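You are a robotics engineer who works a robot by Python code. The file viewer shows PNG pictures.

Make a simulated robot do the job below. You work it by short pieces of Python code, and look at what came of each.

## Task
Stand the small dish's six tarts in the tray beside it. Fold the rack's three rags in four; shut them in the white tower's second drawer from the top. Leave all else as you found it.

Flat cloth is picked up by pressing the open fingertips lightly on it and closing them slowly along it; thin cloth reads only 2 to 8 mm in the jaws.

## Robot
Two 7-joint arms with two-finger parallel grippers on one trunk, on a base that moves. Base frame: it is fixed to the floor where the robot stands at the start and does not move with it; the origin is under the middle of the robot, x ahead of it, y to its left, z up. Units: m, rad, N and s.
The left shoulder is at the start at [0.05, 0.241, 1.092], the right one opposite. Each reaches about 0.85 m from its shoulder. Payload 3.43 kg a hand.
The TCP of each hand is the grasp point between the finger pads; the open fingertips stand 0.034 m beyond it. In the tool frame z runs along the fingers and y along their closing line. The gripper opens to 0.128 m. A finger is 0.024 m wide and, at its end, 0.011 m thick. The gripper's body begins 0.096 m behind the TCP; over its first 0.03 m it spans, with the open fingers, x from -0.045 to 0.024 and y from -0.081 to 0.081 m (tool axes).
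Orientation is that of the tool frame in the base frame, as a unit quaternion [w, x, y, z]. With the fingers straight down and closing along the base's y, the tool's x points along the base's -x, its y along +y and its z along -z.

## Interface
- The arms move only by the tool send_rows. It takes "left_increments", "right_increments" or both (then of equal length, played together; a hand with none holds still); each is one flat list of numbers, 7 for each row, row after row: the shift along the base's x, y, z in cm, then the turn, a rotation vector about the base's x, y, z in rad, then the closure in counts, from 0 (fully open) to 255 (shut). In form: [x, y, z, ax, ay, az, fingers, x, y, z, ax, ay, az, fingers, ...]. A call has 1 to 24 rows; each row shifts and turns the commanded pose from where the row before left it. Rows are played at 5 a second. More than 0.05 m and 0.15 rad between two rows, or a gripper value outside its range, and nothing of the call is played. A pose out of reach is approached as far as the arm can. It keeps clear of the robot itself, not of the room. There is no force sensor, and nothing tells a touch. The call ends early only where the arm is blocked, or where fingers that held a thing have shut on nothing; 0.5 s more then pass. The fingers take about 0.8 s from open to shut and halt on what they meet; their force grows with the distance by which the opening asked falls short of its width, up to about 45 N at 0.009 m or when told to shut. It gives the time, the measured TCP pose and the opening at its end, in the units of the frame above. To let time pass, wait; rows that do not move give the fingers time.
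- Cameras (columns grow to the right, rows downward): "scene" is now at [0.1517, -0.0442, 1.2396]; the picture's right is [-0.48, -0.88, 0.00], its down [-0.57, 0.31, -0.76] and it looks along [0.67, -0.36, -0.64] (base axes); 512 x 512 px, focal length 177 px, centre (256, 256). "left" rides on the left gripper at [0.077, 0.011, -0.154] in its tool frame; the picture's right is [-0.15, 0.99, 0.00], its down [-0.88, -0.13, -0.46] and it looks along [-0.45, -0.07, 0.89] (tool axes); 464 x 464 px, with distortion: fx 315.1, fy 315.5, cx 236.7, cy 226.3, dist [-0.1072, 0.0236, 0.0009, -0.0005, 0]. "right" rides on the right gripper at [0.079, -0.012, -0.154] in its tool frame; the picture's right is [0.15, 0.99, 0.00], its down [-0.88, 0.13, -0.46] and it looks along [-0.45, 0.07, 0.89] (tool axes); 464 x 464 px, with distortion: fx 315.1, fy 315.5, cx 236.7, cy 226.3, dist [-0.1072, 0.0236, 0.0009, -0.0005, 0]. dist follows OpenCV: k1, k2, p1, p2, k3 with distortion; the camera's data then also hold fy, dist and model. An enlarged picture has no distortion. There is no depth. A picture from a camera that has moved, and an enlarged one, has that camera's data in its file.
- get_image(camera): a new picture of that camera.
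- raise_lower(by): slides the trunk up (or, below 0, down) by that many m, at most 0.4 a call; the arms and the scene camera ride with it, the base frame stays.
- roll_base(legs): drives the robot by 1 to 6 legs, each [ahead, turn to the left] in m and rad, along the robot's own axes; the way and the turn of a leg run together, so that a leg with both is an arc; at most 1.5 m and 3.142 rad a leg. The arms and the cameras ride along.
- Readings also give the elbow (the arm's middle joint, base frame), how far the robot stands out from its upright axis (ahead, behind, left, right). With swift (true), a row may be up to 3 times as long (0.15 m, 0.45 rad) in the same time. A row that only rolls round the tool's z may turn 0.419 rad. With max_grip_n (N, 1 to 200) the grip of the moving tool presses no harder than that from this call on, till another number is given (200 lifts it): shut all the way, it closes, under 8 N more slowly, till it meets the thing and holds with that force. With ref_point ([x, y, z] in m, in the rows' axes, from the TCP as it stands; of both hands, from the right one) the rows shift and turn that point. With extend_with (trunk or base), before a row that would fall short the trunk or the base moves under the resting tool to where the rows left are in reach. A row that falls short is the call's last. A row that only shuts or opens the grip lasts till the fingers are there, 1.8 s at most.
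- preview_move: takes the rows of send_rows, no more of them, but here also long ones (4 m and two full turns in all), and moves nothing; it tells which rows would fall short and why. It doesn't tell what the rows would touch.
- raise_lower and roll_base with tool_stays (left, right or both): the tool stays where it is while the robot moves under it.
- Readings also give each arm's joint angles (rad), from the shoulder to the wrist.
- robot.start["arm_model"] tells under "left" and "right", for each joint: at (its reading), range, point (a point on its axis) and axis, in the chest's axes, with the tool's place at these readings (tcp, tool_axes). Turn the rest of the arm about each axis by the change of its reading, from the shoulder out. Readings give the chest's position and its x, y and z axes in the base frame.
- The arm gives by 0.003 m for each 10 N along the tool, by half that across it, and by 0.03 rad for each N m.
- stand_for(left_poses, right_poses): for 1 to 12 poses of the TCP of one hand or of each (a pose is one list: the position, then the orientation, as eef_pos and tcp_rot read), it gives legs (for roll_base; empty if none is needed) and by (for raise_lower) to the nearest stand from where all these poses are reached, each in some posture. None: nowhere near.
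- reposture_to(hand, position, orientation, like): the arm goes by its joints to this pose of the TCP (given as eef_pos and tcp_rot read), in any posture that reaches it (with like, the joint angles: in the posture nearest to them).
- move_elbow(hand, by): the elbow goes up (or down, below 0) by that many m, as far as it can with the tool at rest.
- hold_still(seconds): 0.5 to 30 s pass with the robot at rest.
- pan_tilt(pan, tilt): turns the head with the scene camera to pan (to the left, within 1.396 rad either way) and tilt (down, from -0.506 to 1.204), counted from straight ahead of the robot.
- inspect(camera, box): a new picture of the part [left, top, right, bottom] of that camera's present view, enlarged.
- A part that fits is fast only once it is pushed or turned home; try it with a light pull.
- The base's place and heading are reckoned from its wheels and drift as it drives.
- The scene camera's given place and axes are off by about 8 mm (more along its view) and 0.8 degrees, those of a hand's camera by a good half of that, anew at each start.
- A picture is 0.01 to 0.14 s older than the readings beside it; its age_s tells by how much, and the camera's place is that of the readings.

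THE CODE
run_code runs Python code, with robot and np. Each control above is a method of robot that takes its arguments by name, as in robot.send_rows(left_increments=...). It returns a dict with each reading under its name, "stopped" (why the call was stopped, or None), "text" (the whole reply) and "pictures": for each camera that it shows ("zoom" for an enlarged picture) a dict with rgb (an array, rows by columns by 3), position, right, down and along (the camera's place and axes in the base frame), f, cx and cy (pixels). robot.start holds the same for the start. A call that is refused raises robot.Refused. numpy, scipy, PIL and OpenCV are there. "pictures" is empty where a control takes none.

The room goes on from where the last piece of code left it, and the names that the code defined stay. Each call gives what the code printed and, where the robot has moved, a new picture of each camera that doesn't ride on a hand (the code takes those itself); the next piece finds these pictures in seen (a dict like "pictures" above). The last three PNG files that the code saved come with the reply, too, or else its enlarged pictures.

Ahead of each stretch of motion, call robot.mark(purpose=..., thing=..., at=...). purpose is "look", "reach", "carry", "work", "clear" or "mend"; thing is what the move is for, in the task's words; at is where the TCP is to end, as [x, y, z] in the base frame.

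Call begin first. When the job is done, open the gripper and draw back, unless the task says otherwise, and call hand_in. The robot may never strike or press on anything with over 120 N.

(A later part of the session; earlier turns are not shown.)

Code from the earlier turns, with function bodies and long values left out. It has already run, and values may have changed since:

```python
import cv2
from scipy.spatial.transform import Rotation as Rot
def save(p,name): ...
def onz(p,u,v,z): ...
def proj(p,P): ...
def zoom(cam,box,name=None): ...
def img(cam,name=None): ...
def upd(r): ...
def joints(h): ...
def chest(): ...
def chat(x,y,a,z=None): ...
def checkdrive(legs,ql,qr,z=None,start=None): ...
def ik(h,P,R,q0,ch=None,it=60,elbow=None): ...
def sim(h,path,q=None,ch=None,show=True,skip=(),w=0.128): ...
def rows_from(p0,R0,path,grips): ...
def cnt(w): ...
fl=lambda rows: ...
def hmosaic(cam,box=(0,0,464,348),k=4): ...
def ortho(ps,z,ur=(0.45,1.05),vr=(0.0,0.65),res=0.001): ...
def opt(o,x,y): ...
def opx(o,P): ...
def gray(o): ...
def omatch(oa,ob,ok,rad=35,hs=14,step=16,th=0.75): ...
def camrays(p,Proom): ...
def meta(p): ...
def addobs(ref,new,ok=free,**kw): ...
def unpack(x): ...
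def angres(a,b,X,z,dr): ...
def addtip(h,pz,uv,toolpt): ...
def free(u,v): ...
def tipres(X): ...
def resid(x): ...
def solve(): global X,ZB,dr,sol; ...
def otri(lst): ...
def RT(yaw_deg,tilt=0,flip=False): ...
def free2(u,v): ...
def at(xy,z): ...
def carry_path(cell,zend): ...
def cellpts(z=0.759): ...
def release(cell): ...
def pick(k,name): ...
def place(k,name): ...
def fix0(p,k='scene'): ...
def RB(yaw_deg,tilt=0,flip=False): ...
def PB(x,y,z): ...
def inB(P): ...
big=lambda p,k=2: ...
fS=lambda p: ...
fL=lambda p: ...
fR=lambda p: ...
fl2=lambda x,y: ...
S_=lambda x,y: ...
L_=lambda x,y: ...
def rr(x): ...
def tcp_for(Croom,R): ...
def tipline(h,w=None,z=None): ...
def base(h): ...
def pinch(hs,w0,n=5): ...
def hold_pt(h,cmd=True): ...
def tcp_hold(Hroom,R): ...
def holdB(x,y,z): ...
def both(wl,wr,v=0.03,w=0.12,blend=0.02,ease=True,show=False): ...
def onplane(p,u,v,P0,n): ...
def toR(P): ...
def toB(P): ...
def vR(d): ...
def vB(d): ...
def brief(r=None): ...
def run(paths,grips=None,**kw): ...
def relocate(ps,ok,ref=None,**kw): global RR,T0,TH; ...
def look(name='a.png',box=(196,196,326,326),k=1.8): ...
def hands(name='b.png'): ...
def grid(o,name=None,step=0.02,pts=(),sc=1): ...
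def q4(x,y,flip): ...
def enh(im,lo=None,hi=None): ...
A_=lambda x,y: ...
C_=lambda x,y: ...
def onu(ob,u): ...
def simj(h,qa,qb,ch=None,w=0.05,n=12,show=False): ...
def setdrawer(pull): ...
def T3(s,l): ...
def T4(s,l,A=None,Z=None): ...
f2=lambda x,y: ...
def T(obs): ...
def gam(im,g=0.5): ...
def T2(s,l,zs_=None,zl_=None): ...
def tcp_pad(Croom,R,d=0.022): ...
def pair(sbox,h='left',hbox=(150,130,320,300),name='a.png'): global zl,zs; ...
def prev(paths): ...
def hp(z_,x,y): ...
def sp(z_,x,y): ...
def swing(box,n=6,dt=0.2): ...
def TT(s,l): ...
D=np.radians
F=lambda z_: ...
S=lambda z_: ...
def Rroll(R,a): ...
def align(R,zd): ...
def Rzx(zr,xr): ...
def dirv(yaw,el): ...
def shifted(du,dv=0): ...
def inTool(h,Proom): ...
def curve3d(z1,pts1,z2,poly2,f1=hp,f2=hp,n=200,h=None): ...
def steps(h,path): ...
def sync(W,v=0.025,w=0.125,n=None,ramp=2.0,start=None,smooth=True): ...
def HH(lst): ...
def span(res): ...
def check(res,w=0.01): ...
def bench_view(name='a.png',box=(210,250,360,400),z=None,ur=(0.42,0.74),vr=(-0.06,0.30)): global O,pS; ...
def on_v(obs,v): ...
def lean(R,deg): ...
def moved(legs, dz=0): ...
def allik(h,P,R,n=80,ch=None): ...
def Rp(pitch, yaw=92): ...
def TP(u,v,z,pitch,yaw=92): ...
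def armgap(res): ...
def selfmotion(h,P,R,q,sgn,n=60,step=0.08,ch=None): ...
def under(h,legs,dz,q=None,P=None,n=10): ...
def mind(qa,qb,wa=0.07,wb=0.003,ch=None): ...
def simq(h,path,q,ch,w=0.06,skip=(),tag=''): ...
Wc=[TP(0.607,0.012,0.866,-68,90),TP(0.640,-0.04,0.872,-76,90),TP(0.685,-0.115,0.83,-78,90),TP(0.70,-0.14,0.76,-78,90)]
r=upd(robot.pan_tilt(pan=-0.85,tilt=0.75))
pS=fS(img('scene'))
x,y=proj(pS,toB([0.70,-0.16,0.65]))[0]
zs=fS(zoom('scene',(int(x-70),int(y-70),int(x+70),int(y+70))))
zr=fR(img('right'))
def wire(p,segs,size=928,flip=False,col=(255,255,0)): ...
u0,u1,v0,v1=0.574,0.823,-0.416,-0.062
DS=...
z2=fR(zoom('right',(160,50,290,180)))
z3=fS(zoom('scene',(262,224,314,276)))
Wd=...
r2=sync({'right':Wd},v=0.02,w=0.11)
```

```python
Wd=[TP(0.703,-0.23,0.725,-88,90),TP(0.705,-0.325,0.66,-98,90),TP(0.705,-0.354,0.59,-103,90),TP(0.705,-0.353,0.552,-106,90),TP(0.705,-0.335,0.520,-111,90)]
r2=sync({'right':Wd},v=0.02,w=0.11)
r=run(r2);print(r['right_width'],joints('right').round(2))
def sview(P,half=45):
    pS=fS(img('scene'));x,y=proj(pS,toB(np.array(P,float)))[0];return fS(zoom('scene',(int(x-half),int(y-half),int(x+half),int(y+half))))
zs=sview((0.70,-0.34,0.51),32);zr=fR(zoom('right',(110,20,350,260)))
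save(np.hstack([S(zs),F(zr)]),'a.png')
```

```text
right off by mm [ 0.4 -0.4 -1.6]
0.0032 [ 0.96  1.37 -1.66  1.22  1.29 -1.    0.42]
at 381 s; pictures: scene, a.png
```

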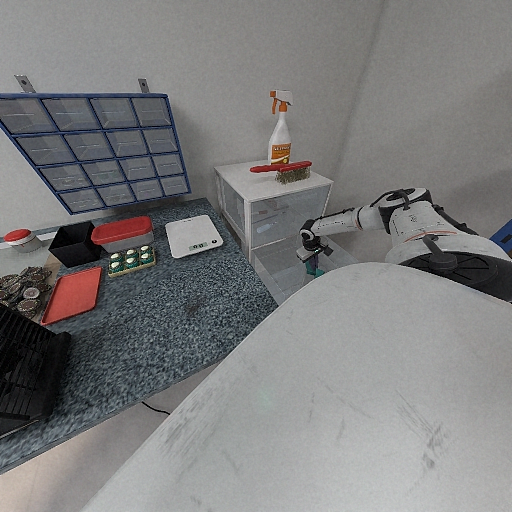

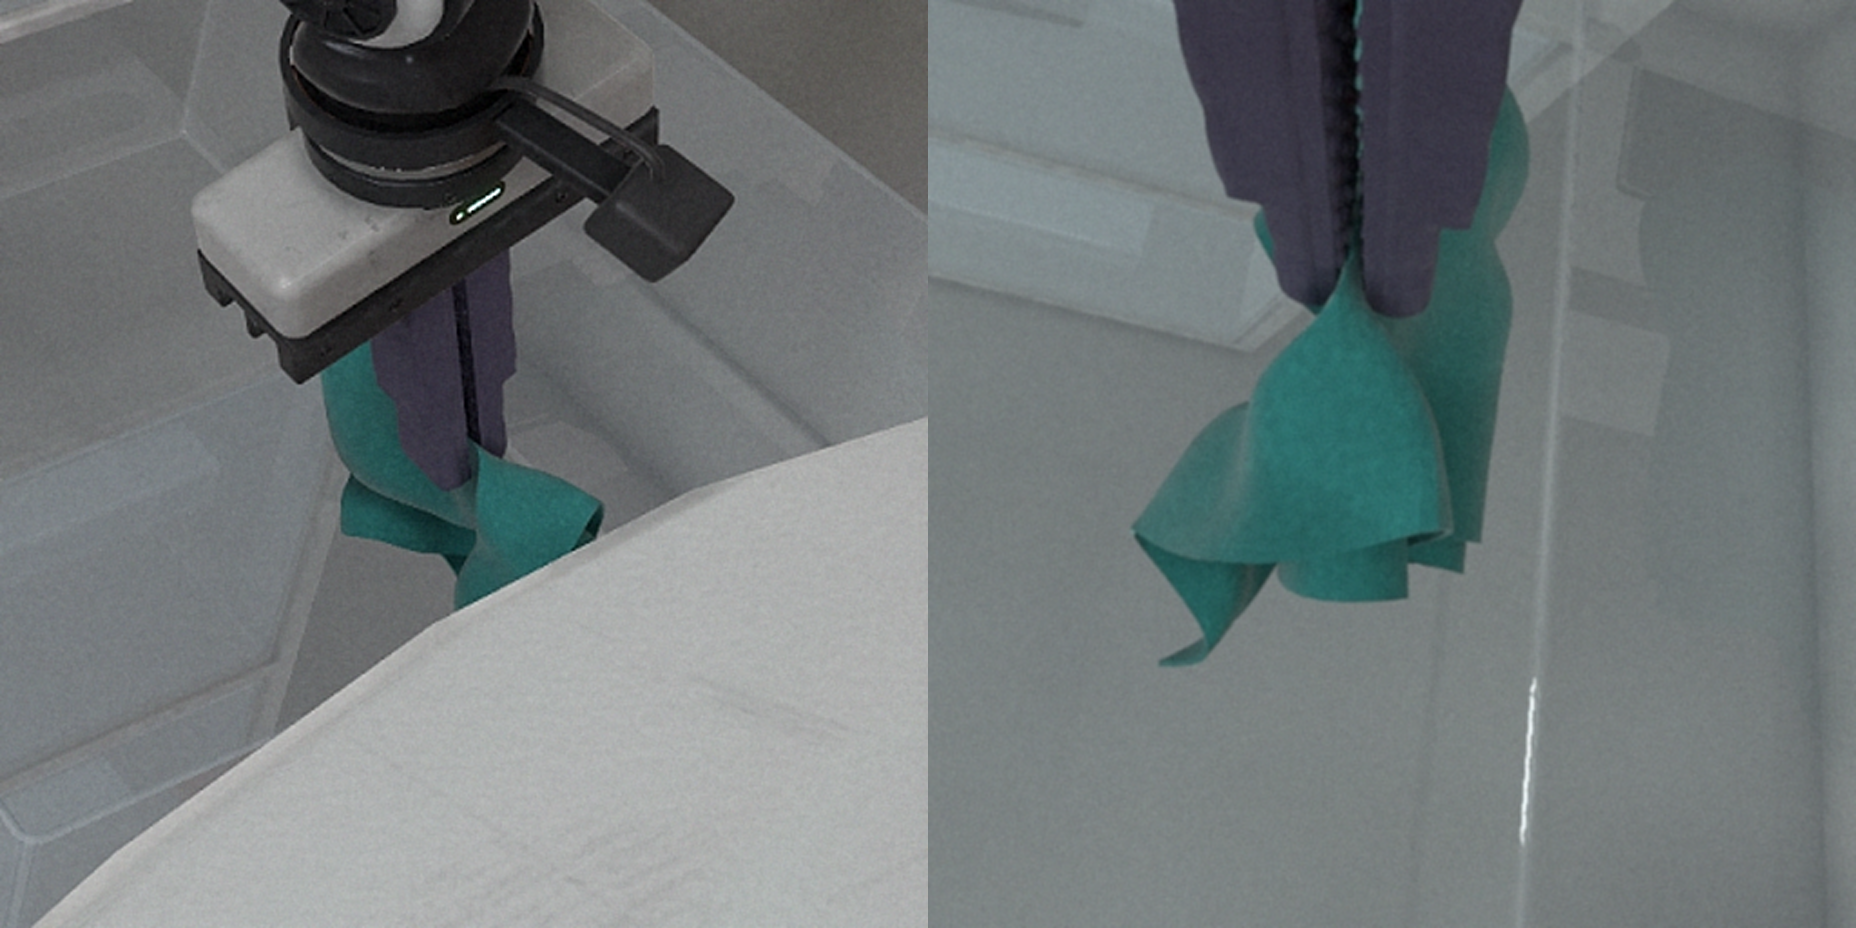

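```python
z2=fR(zoom('right',(180,70,310,200)));z3=sview((0.69,-0.335,0.49),15)
save(np.hstack([S(enh(z3) if False else z3),F(z2)]),'a.png')
for nm,(x,y) in {'inner corner':(1160,662),'bend':(1207,652),'outer corner':(1133,528),'c3':(1408,598),'c4':(1465,572),'c5':(1482,541)}.items():
    o=hp(zr,x-928,y);print(nm,toR(onz(*o,0.451)).round(3),toR(onz(*o,0.47)).round(3))
print(toR(zr['position']))
```

```text
inner corner [ 0.633 -0.328  0.451] [ 0.633 -0.324  0.47 ]
bend [ 0.636 -0.337  0.451] [ 0.636 -0.333  0.47 ]
outer corner [ 0.657 -0.316  0.451] [ 0.655 -0.313  0.47 ]
c3 [ 0.654 -0.38   0.451] [ 0.652 -0.373  0.47 ]
c4 [ 0.662 -0.393  0.451] [ 0.659 -0.385  0.47 ]
c5 [ 0.669 -0.397  0.451] [ 0.666 -0.388  0.47 ]
[ 0.6305 -0.2775  0.7081]
at 381 s; pictures: a.png
```

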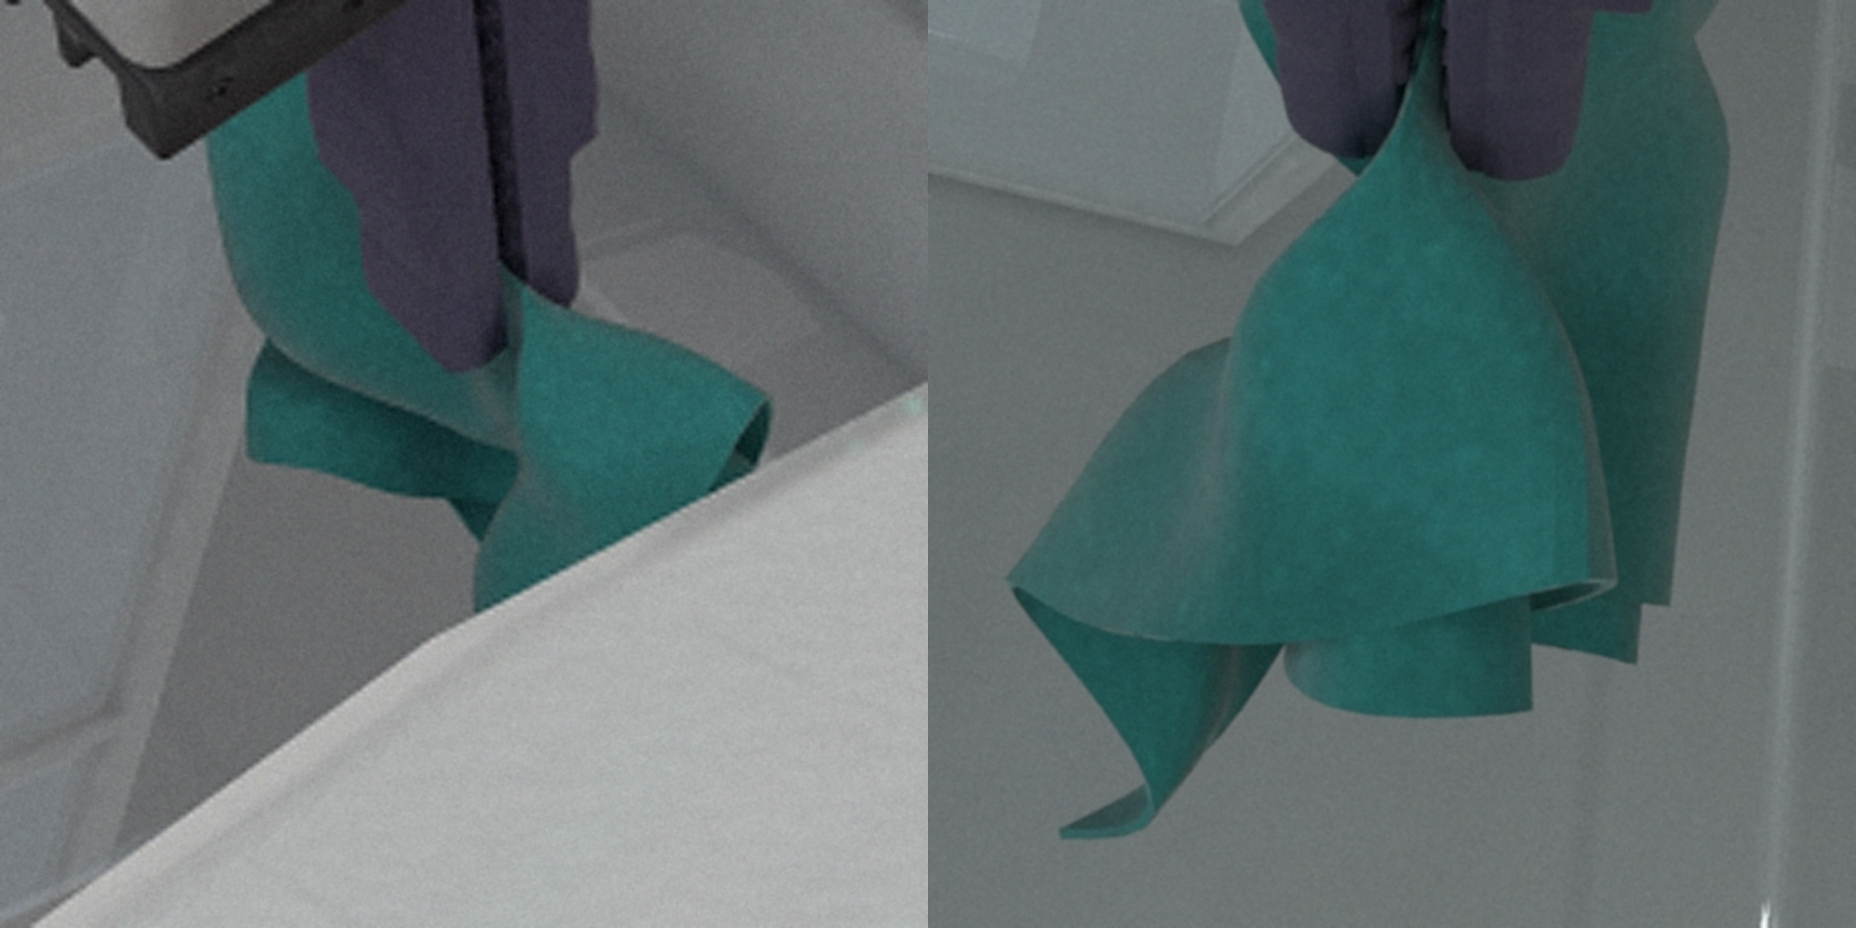

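```python
Wd=[TP(0.705,-0.305,0.530,-111,90),TP(0.705,-0.265,0.522,-111,90)]
r2=sync({'right':Wd},v=0.014,w=0.11);simq('right',r2['right'],joints('right'),chest(),0.01)
r=run(r2);print(r['right_width'],joints('right').round(2))
zs=sview((0.70,-0.28,0.50),22);zr=fR(zoom('right',(130,40,330,240)))
save(np.hstack([S(zs),F(zr)]),'a.png')
```

```text
right err 0.0 q [ 1.    1.33 -1.65  1.4   1.17 -1.12  0.64] elb [ 0.48 -0.25  0.95] [('dfront', 'r.cam', 0.043), ('tophandle', 'r.wrist', 0.054), ('dhandle', 'r.cam', 0.055), ('dright', 'r.body', 0.056)]
right off by mm [ 0.8 -0.3 -1.1]
0.0032 [ 0.98  1.33 -1.63  1.39  1.18 -1.12  0.63]
at 383 s; pictures: scene, a.png
```

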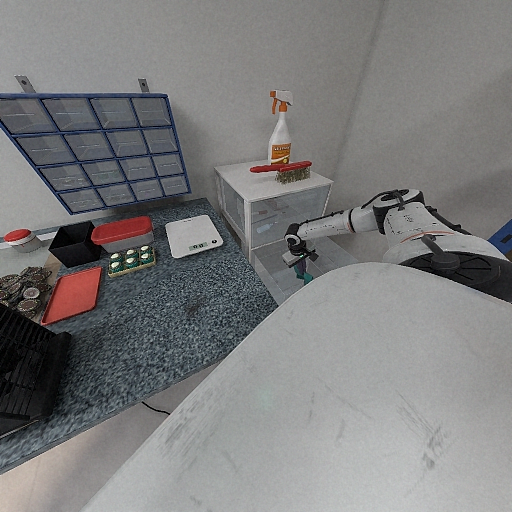

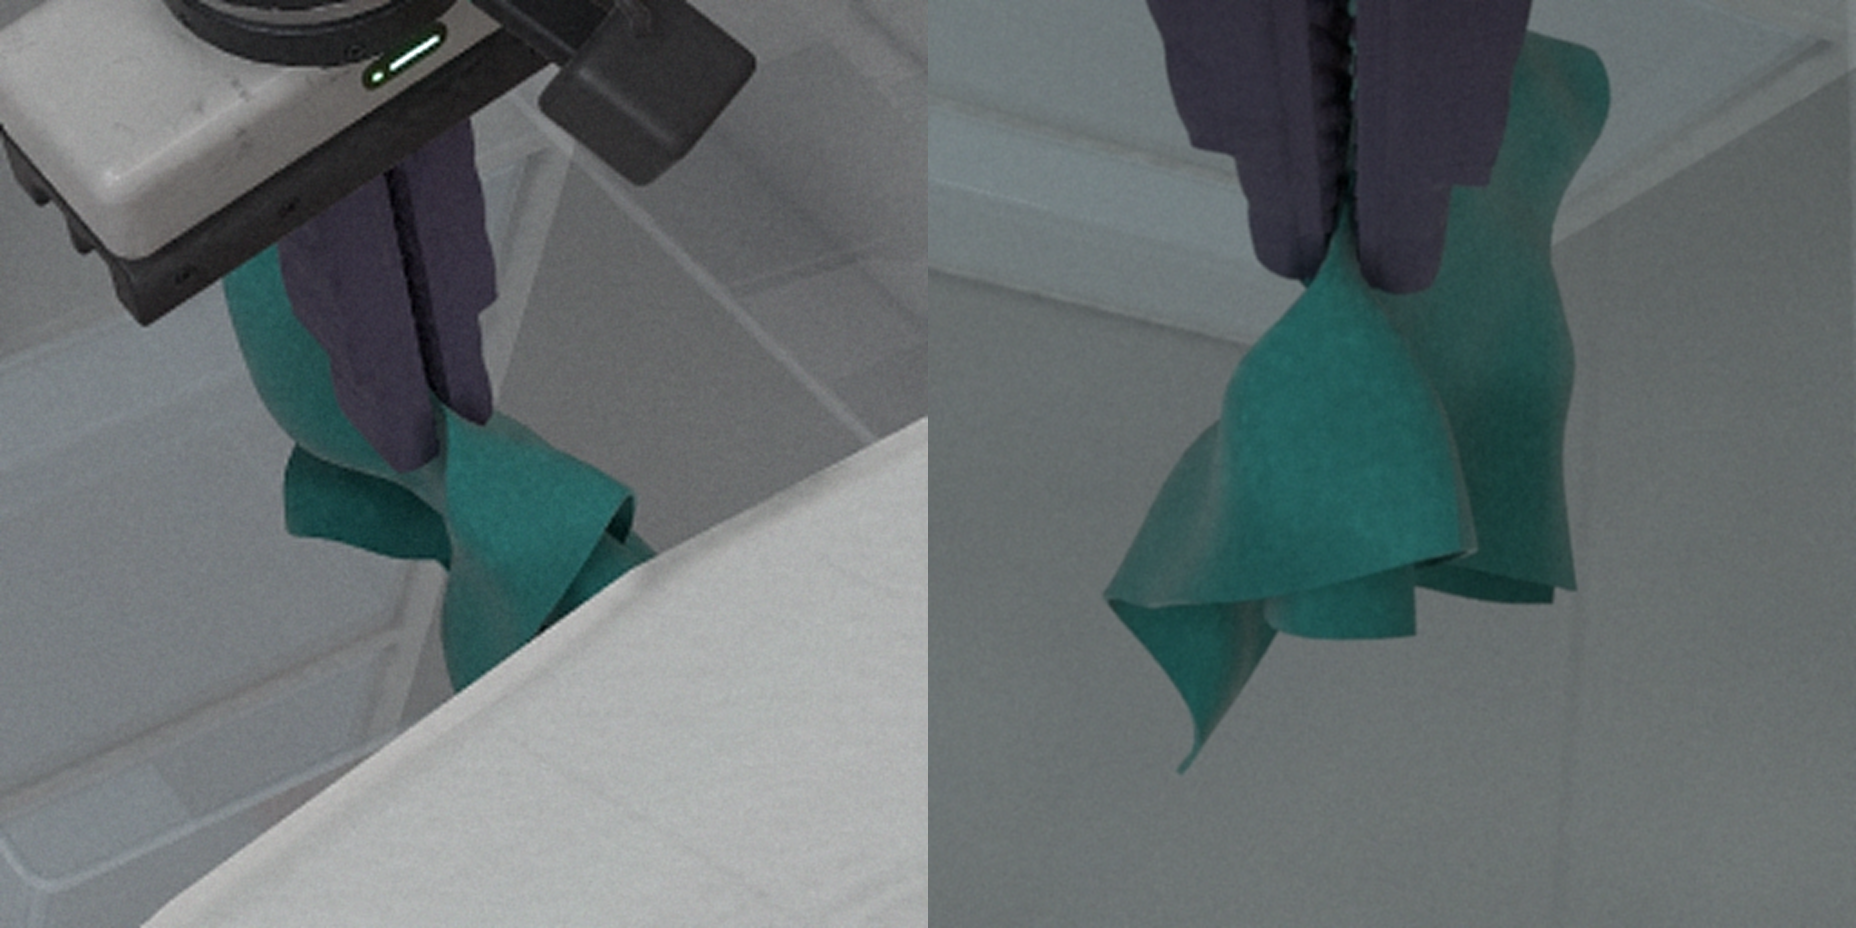

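```python
Wd=[TP(0.705,-0.260,0.505,-116,90),TP(0.705,-0.256,0.490,-120,90)]
r2=sync({'right':Wd},v=0.008,w=0.06);simq('right',r2['right'],joints('right'),chest(),0.01)
r=run(r2);print(r['right_width'],joints('right').round(2))
zs=sview((0.70,-0.28,0.49),22);zr=fR(zoom('right',(110,20,350,260)))
save(np.hstack([S(zs),F(zr)]),'a.png')
```

```text
right err 0.0 q [ 0.95  1.18 -1.68  1.33  1.01 -1.19  0.82] elb [ 0.51 -0.22  0.92] [('dfront', 'r.cam', 0.031), ('dleft', 'r.wrist', 0.032), ('dfloor', 'r.finger', 0.034), ('dhandle', 'r.cam', 0.036)]
0.0032 [ 0.94  1.18 -1.67  1.32  1.01 -1.19  0.81]
at 384 s; pictures: scene, a.png
```

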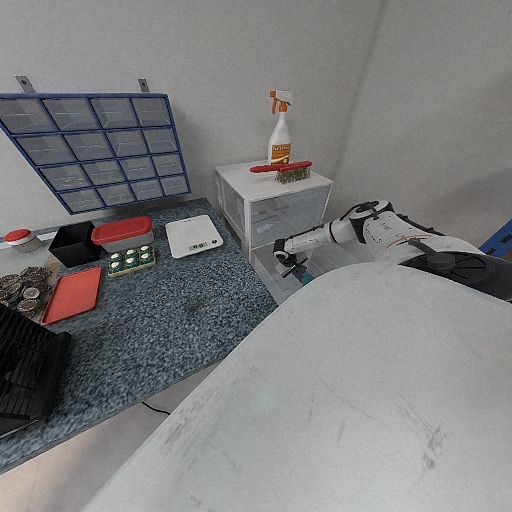

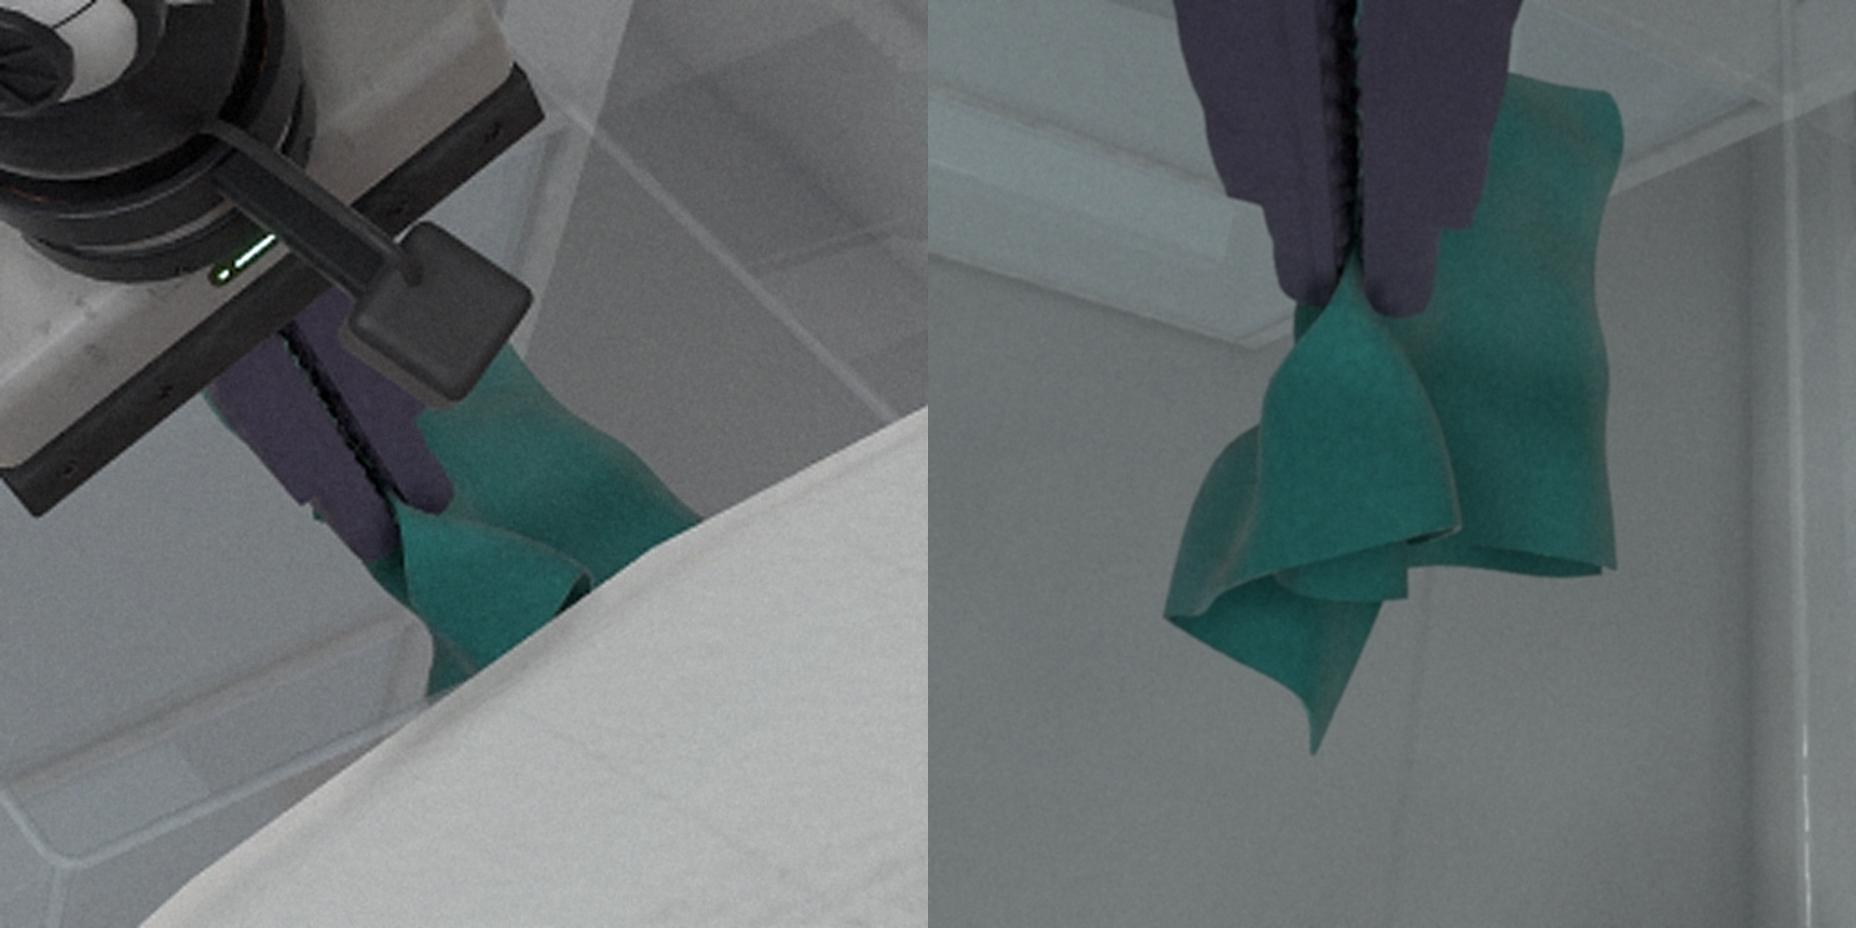

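```python
Wd=[TP(0.708,-0.252,0.476,-120,90),TP(0.710,-0.250,0.465,-119,90)]
r2=sync({'right':Wd},v=0.008,w=0.06);simq('right',r2['right'],joints('right'),chest(),0.01,skip=[('dfloor','finger')]);prev(r2)
```

```text
right err 0.0 q [ 0.91  1.11 -1.68  1.23  1.02 -1.13  0.8 ] elb [ 0.51 -0.21  0.91] [('dleft', 'r.wrist', 0.018), ('dleft', 'r.fore', 0.025), ('dfront', 'r.cam', 0.031), ('dleft', 'r.body', 0.036)]
every row is in reach
at 384 s; pictures: scene
```

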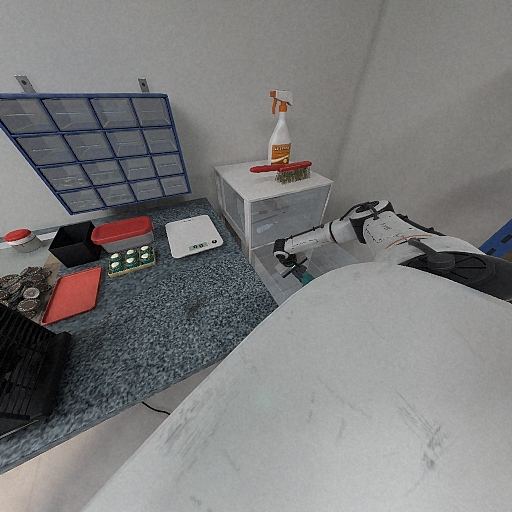

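```python
r=run(r2);print(r['right_width'],joints('right').round(2))
zs=sview((0.70,-0.26,0.52),35);zr=fR(zoom('right',(110,20,350,260)))
save(np.hstack([S(zs),F(zr)]),'a.png')
```

```text
0.0032 [ 0.9   1.11 -1.66  1.22  1.03 -1.13  0.78]
at 386 s; pictures: scene, a.png
```

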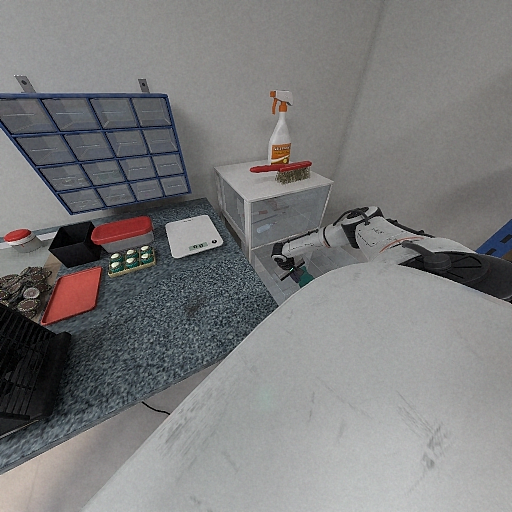

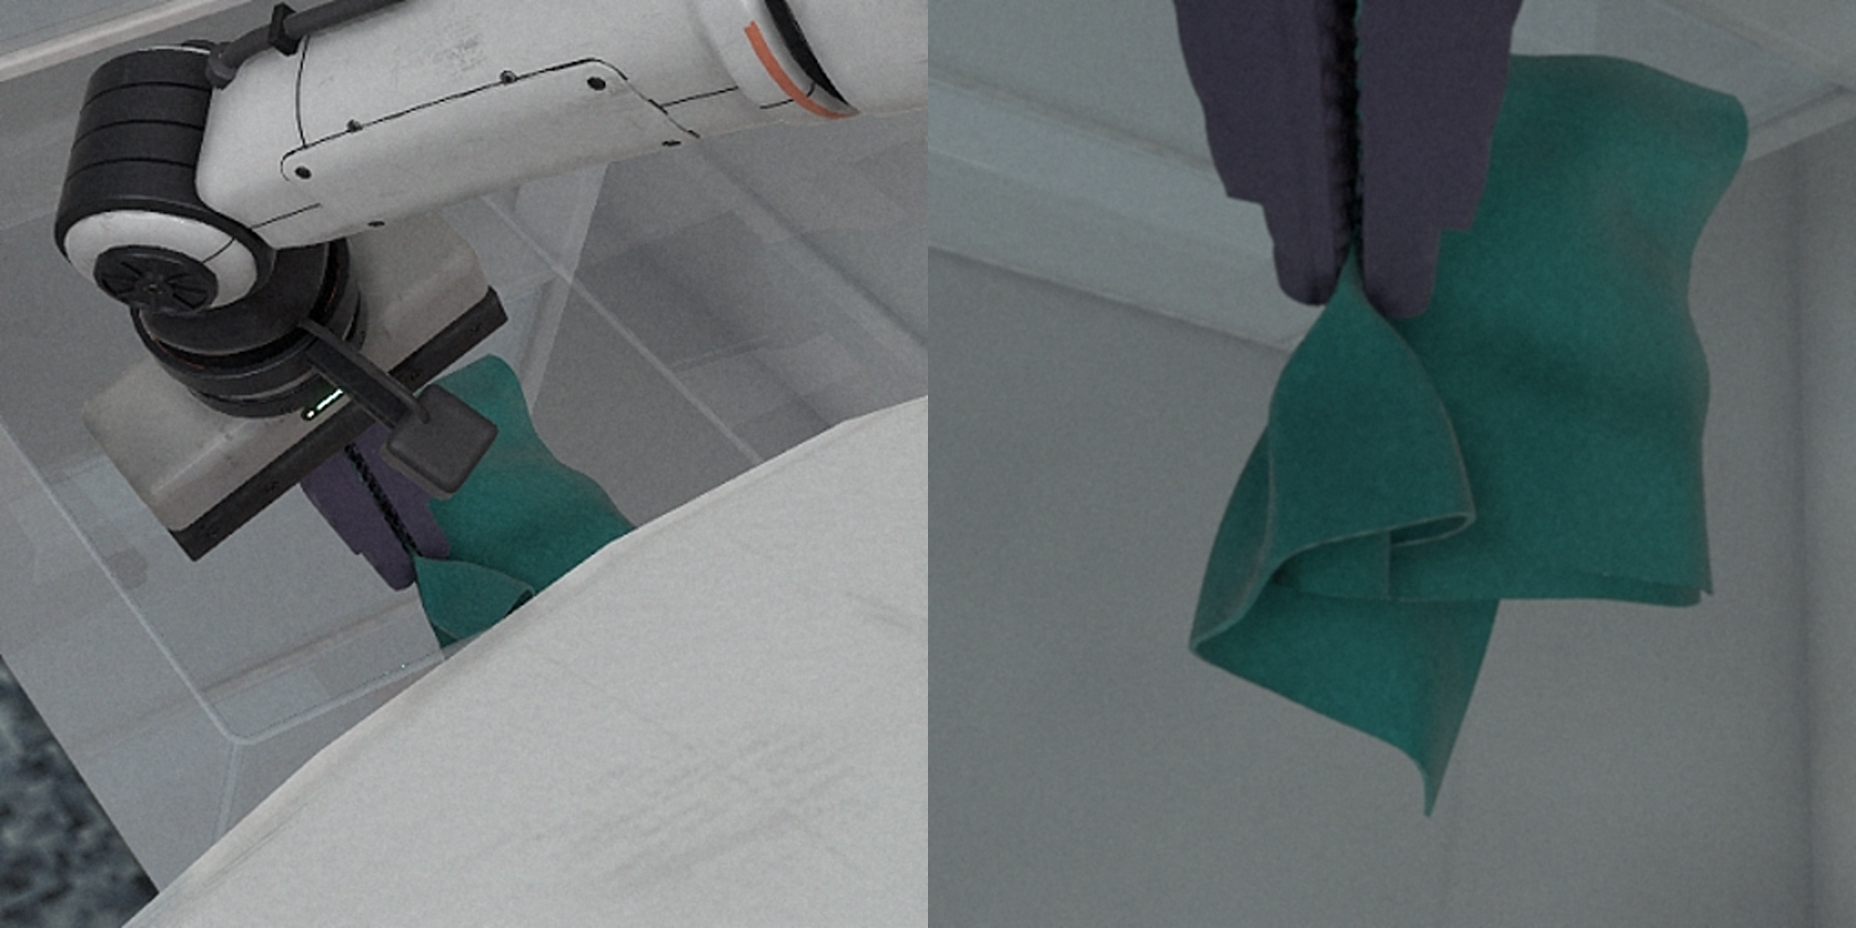

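```python
robot.mark(purpose='clear',thing='folded teal rag',at=[float(x) for x in TP(0.710,-0.246,0.47,-119,90)[0]])
r=run({'right':[TP(0.710,-0.249,0.467,-119,90),TP(0.710,-0.247,0.470,-119,90),TP(0.710,-0.247,0.470,-119,90)]},{'right':[cnt(0.016),cnt(0.03),cnt(0.03)]},max_grip_n=15)
print(r['right_width'])
zs=sview((0.70,-0.26,0.50),25);zr=fR(zoom('right',(110,20,350,260)))
save(np.hstack([S(zs),F(zr)]),'a.png')
```

```text
0.0303
at 386 s; pictures: scene, a.png
```

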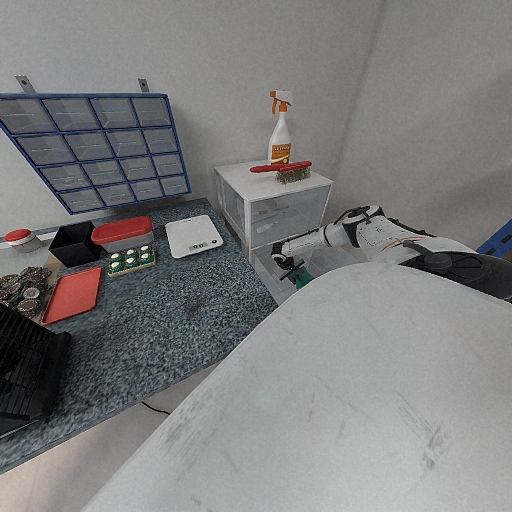

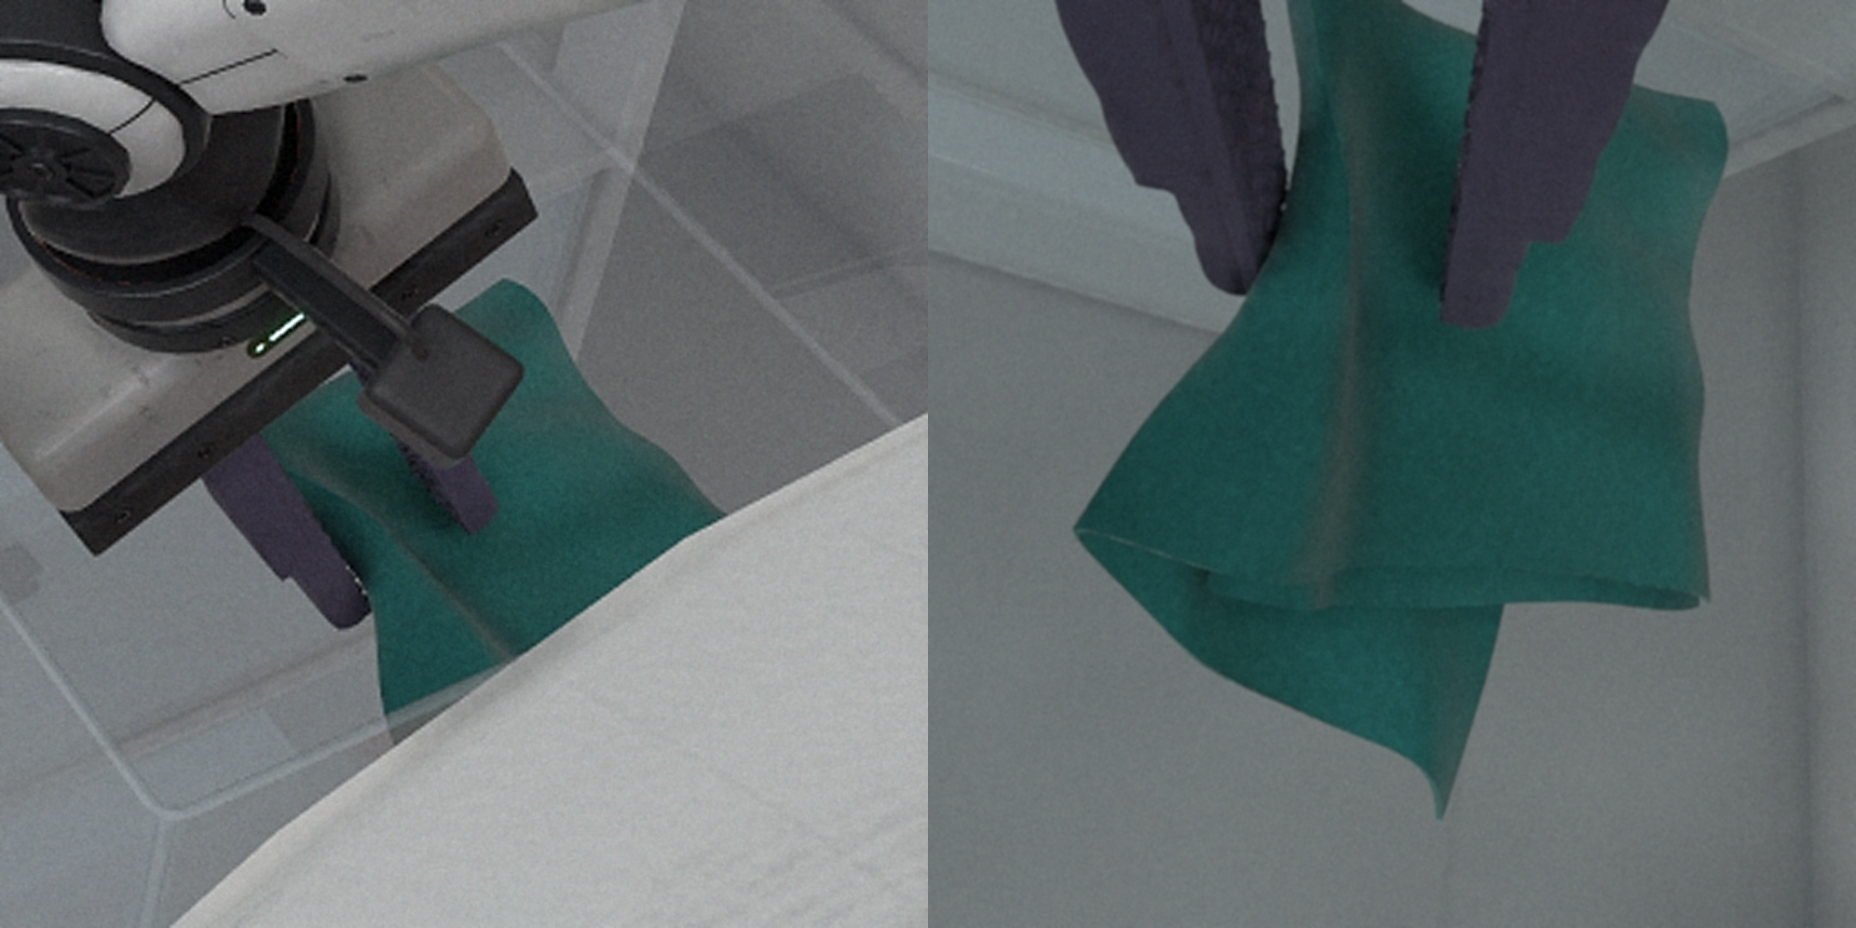

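```python
Wd=[TP(0.710,-0.228,0.488,-114,90),TP(0.710,-0.235,0.53,-102,90),TP(0.712,-0.27,0.575,-92,90)]
r2=sync({'right':Wd},v=0.018,w=0.11);simq('right',r2['right'],joints('right'),chest(),0.03,skip=[('dfloor','finger')])
robot.mark(purpose='clear',thing='folded teal rag',at=[float(x) for x in Wd[-1][0]])
r=run(r2)
zs=sview((0.70,-0.27,0.46),25);zr=fR(img('right'))
O1=ortho([zr],0.456,ur=(0.58,0.82),vr=(-0.40,-0.16),res=0.00026)
save(np.hstack([S(zs),cv2.resize(grid(O1),(928,928))]),'a.png')
```

```text
right err 0.0 q [ 1.    1.5  -1.5   1.3   1.63 -1.09  0.16] elb [ 0.45 -0.28  0.98] [('dleft', 'r.wrist', 0.02), ('dleft', 'r.body', 0.023), ('dleft', 'r.fore', 0.03), ('tophandle', 'r.wrist', 0.033)]
right off by mm [ 1.2 -0.4 -0.6]
at 389 s; pictures: scene, a.png
```

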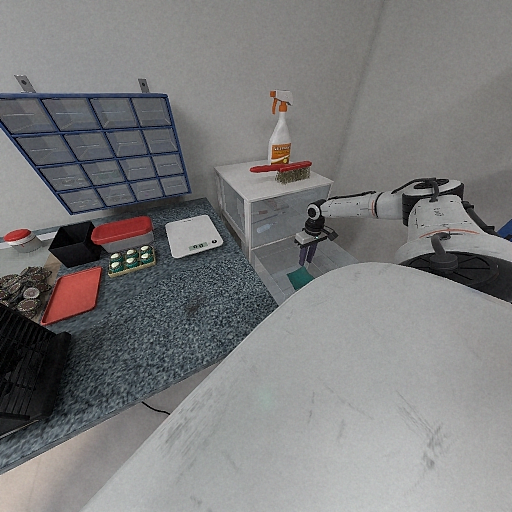

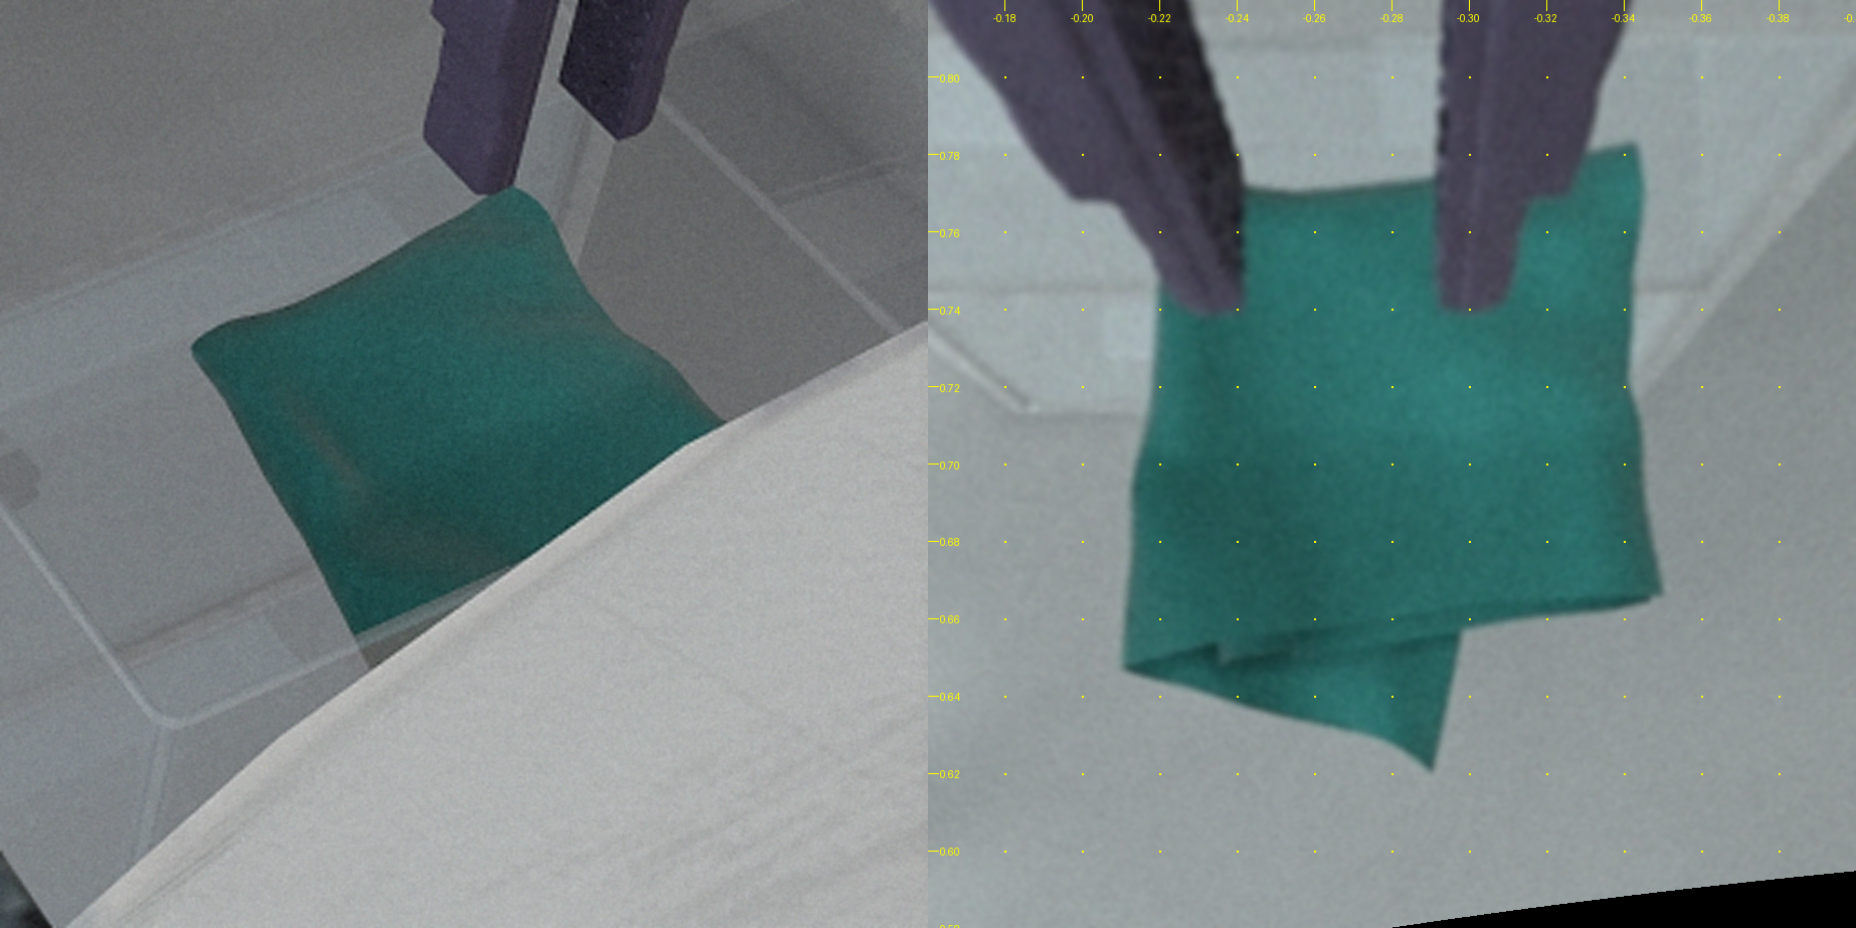

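```python
def twofinger(P1,P2,zc,leandeg=20,dz2=0.0015,side=1):
    P1=np.array([*P1,0.]);P2=np.array([*P2,0.]);d=P2-P1;L=np.linalg.norm(d);d/=L
    n=np.array([-d[1],d[0],0])*side;a=D(leandeg);ez=np.array([0,0,1.])
    R=Rzx(-np.cos(a)*ez-np.sin(a)*n,-np.cos(a)*n+np.sin(a)*ez)
    R=Rot.from_rotvec(vB(np.cross(d,ez))*dz2/0.05).as_matrix()@R
    C=(P1+P2)/2+[0,0,zc]
    return toB(C)-R@np.array([-0.010,0,0.0335]),R,L-0.010
pF,RF,wF=twofinger((0.632,-0.283),(0.677,-0.337),0.452)
print(wF,vR(RF[:,0]).round(2),vR(RF[:,1]).round(2),vR(RF[:,2]).round(2))
Wf=[(pF+vB(np.array([0.035,0.025,0.07])),RF),(pF+[0,0,0.022],RF)]
r2=sync({'right':Wf},v=0.02,w=0.12)
q=simq('right',r2['right'],joints('right'),chest(),0.06,skip=[('dfloor','finger')]);simq('right',[(pF,RF)],q,chest(),0.06,skip=[('dfloor','finger')]);prev(r2);print(len(r2['right']))
```

```text
0.06029224708315995 [-0.73 -0.59  0.34] [-0.64  0.77 -0.03] [-0.24 -0.24 -0.94]
 right err 0.0 q [ 0.82  1.25 -1.57  1.02  1.53 -1.13 -0.5 ] elb [ 0.49 -0.24  0.93] [('tophandle', 'r.wrist', 0.007), ('tophandle', 'r.fore', 0.014), ('tower', 'r.body', 0.017), ('tower', 'r.wrist', 0.023)]
 right err 0.0 q [ 0.79  1.19 -1.58  0.93  1.55 -1.09 -0.53] elb [ 0.49 -0.23  0.91] [('dfront', 'r.body', 0.036), ('dfront', 'r.finger', 0.038), ('dfront', 'r.cam', 0.041), ('dhandle', 'r.cam', 0.047)]
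every row is in reach
11
at 389 s; pictures: scene
```

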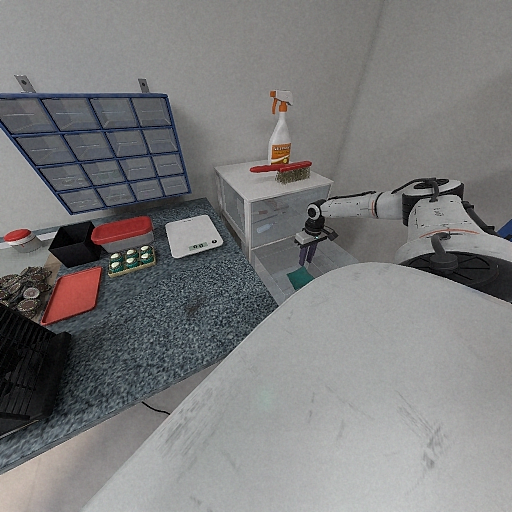

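```python
pF,RF,wF=twofinger((0.632,-0.283),(0.677,-0.337),0.452,leandeg=17)
Wf=[(pF+vB(np.array([0.012,0.012,0.062])),RF),(pF+[0,0,0.022],RF)]
r2=sync({'right':Wf},v=0.02,w=0.13)
q=simq('right',r2['right'],joints('right'),chest(),0.06,skip=[('dfloor','finger')]);simq('right',[(pF,RF)],q,chest(),0.06,skip=[('dfloor','finger')]);prev(r2);print(len(r2['right']))
```

```text
right err 0.0 q [ 0.81  1.29 -1.58  1.06  1.56 -1.06 -0.51] elb [ 0.48 -0.25  0.93] [('dfront', 'r.body', 0.03), ('tophandle', 'r.wrist', 0.031), ('dhandle', 'r.body', 0.037), ('dfront', 'r.cam', 0.038)]
 right err 0.0 q [ 0.78  1.23 -1.59  0.97  1.59 -1.02 -0.54] elb [ 0.48 -0.24  0.92] [('dfront', 'r.body', 0.03), ('dfront', 'r.cam', 0.033), ('dfront', 'r.finger', 0.038), ('dhandle', 'r.cam', 0.039)]
every row is in reach
10
at 389 s; pictures: scene
```

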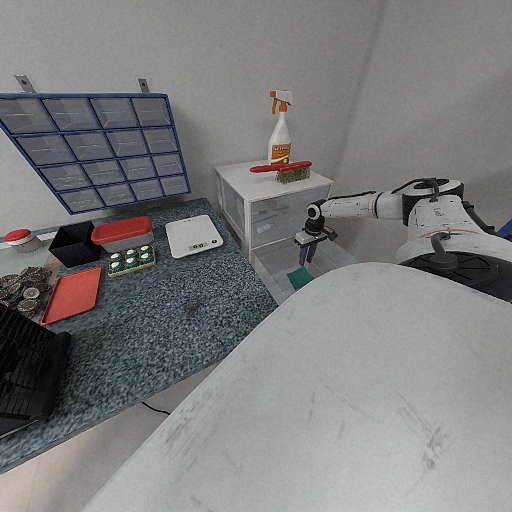

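```python
robot.mark(purpose='mend',thing='teal rag: square the skewed bottom corner',at=[float(x) for x in pF])
zr0=zr
r=run(r2,{'right':cnt(wF)})
zr=fR(img('right'))
def dots(p,pts,im,flip=True,col=(255,0,0)):
    k=im.shape[0]/p['rgb'].shape[0]
    for x,y in proj(p,toB(np.array(pts,float))):
        x,y=x*k,y*k
        if flip:x,y=im.shape[1]-x,im.shape[0]-y
        cv2.circle(im,(int(x),int(y)),4,col,-1)
    return im
O1=ortho([zr],0.452,ur=(0.58,0.78),vr=(-0.40,-0.20),res=0.000215)
save(np.hstack([dots(zr,[(0.632,-0.283,0.452),(0.677,-0.337,0.452)],F(zr)),cv2.resize(grid(O1,pts=[(0.632,-0.283),(0.677,-0.337)]),(928,928))]),'a.png')
```

```text
at 391 s; pictures: scene, a.png
```

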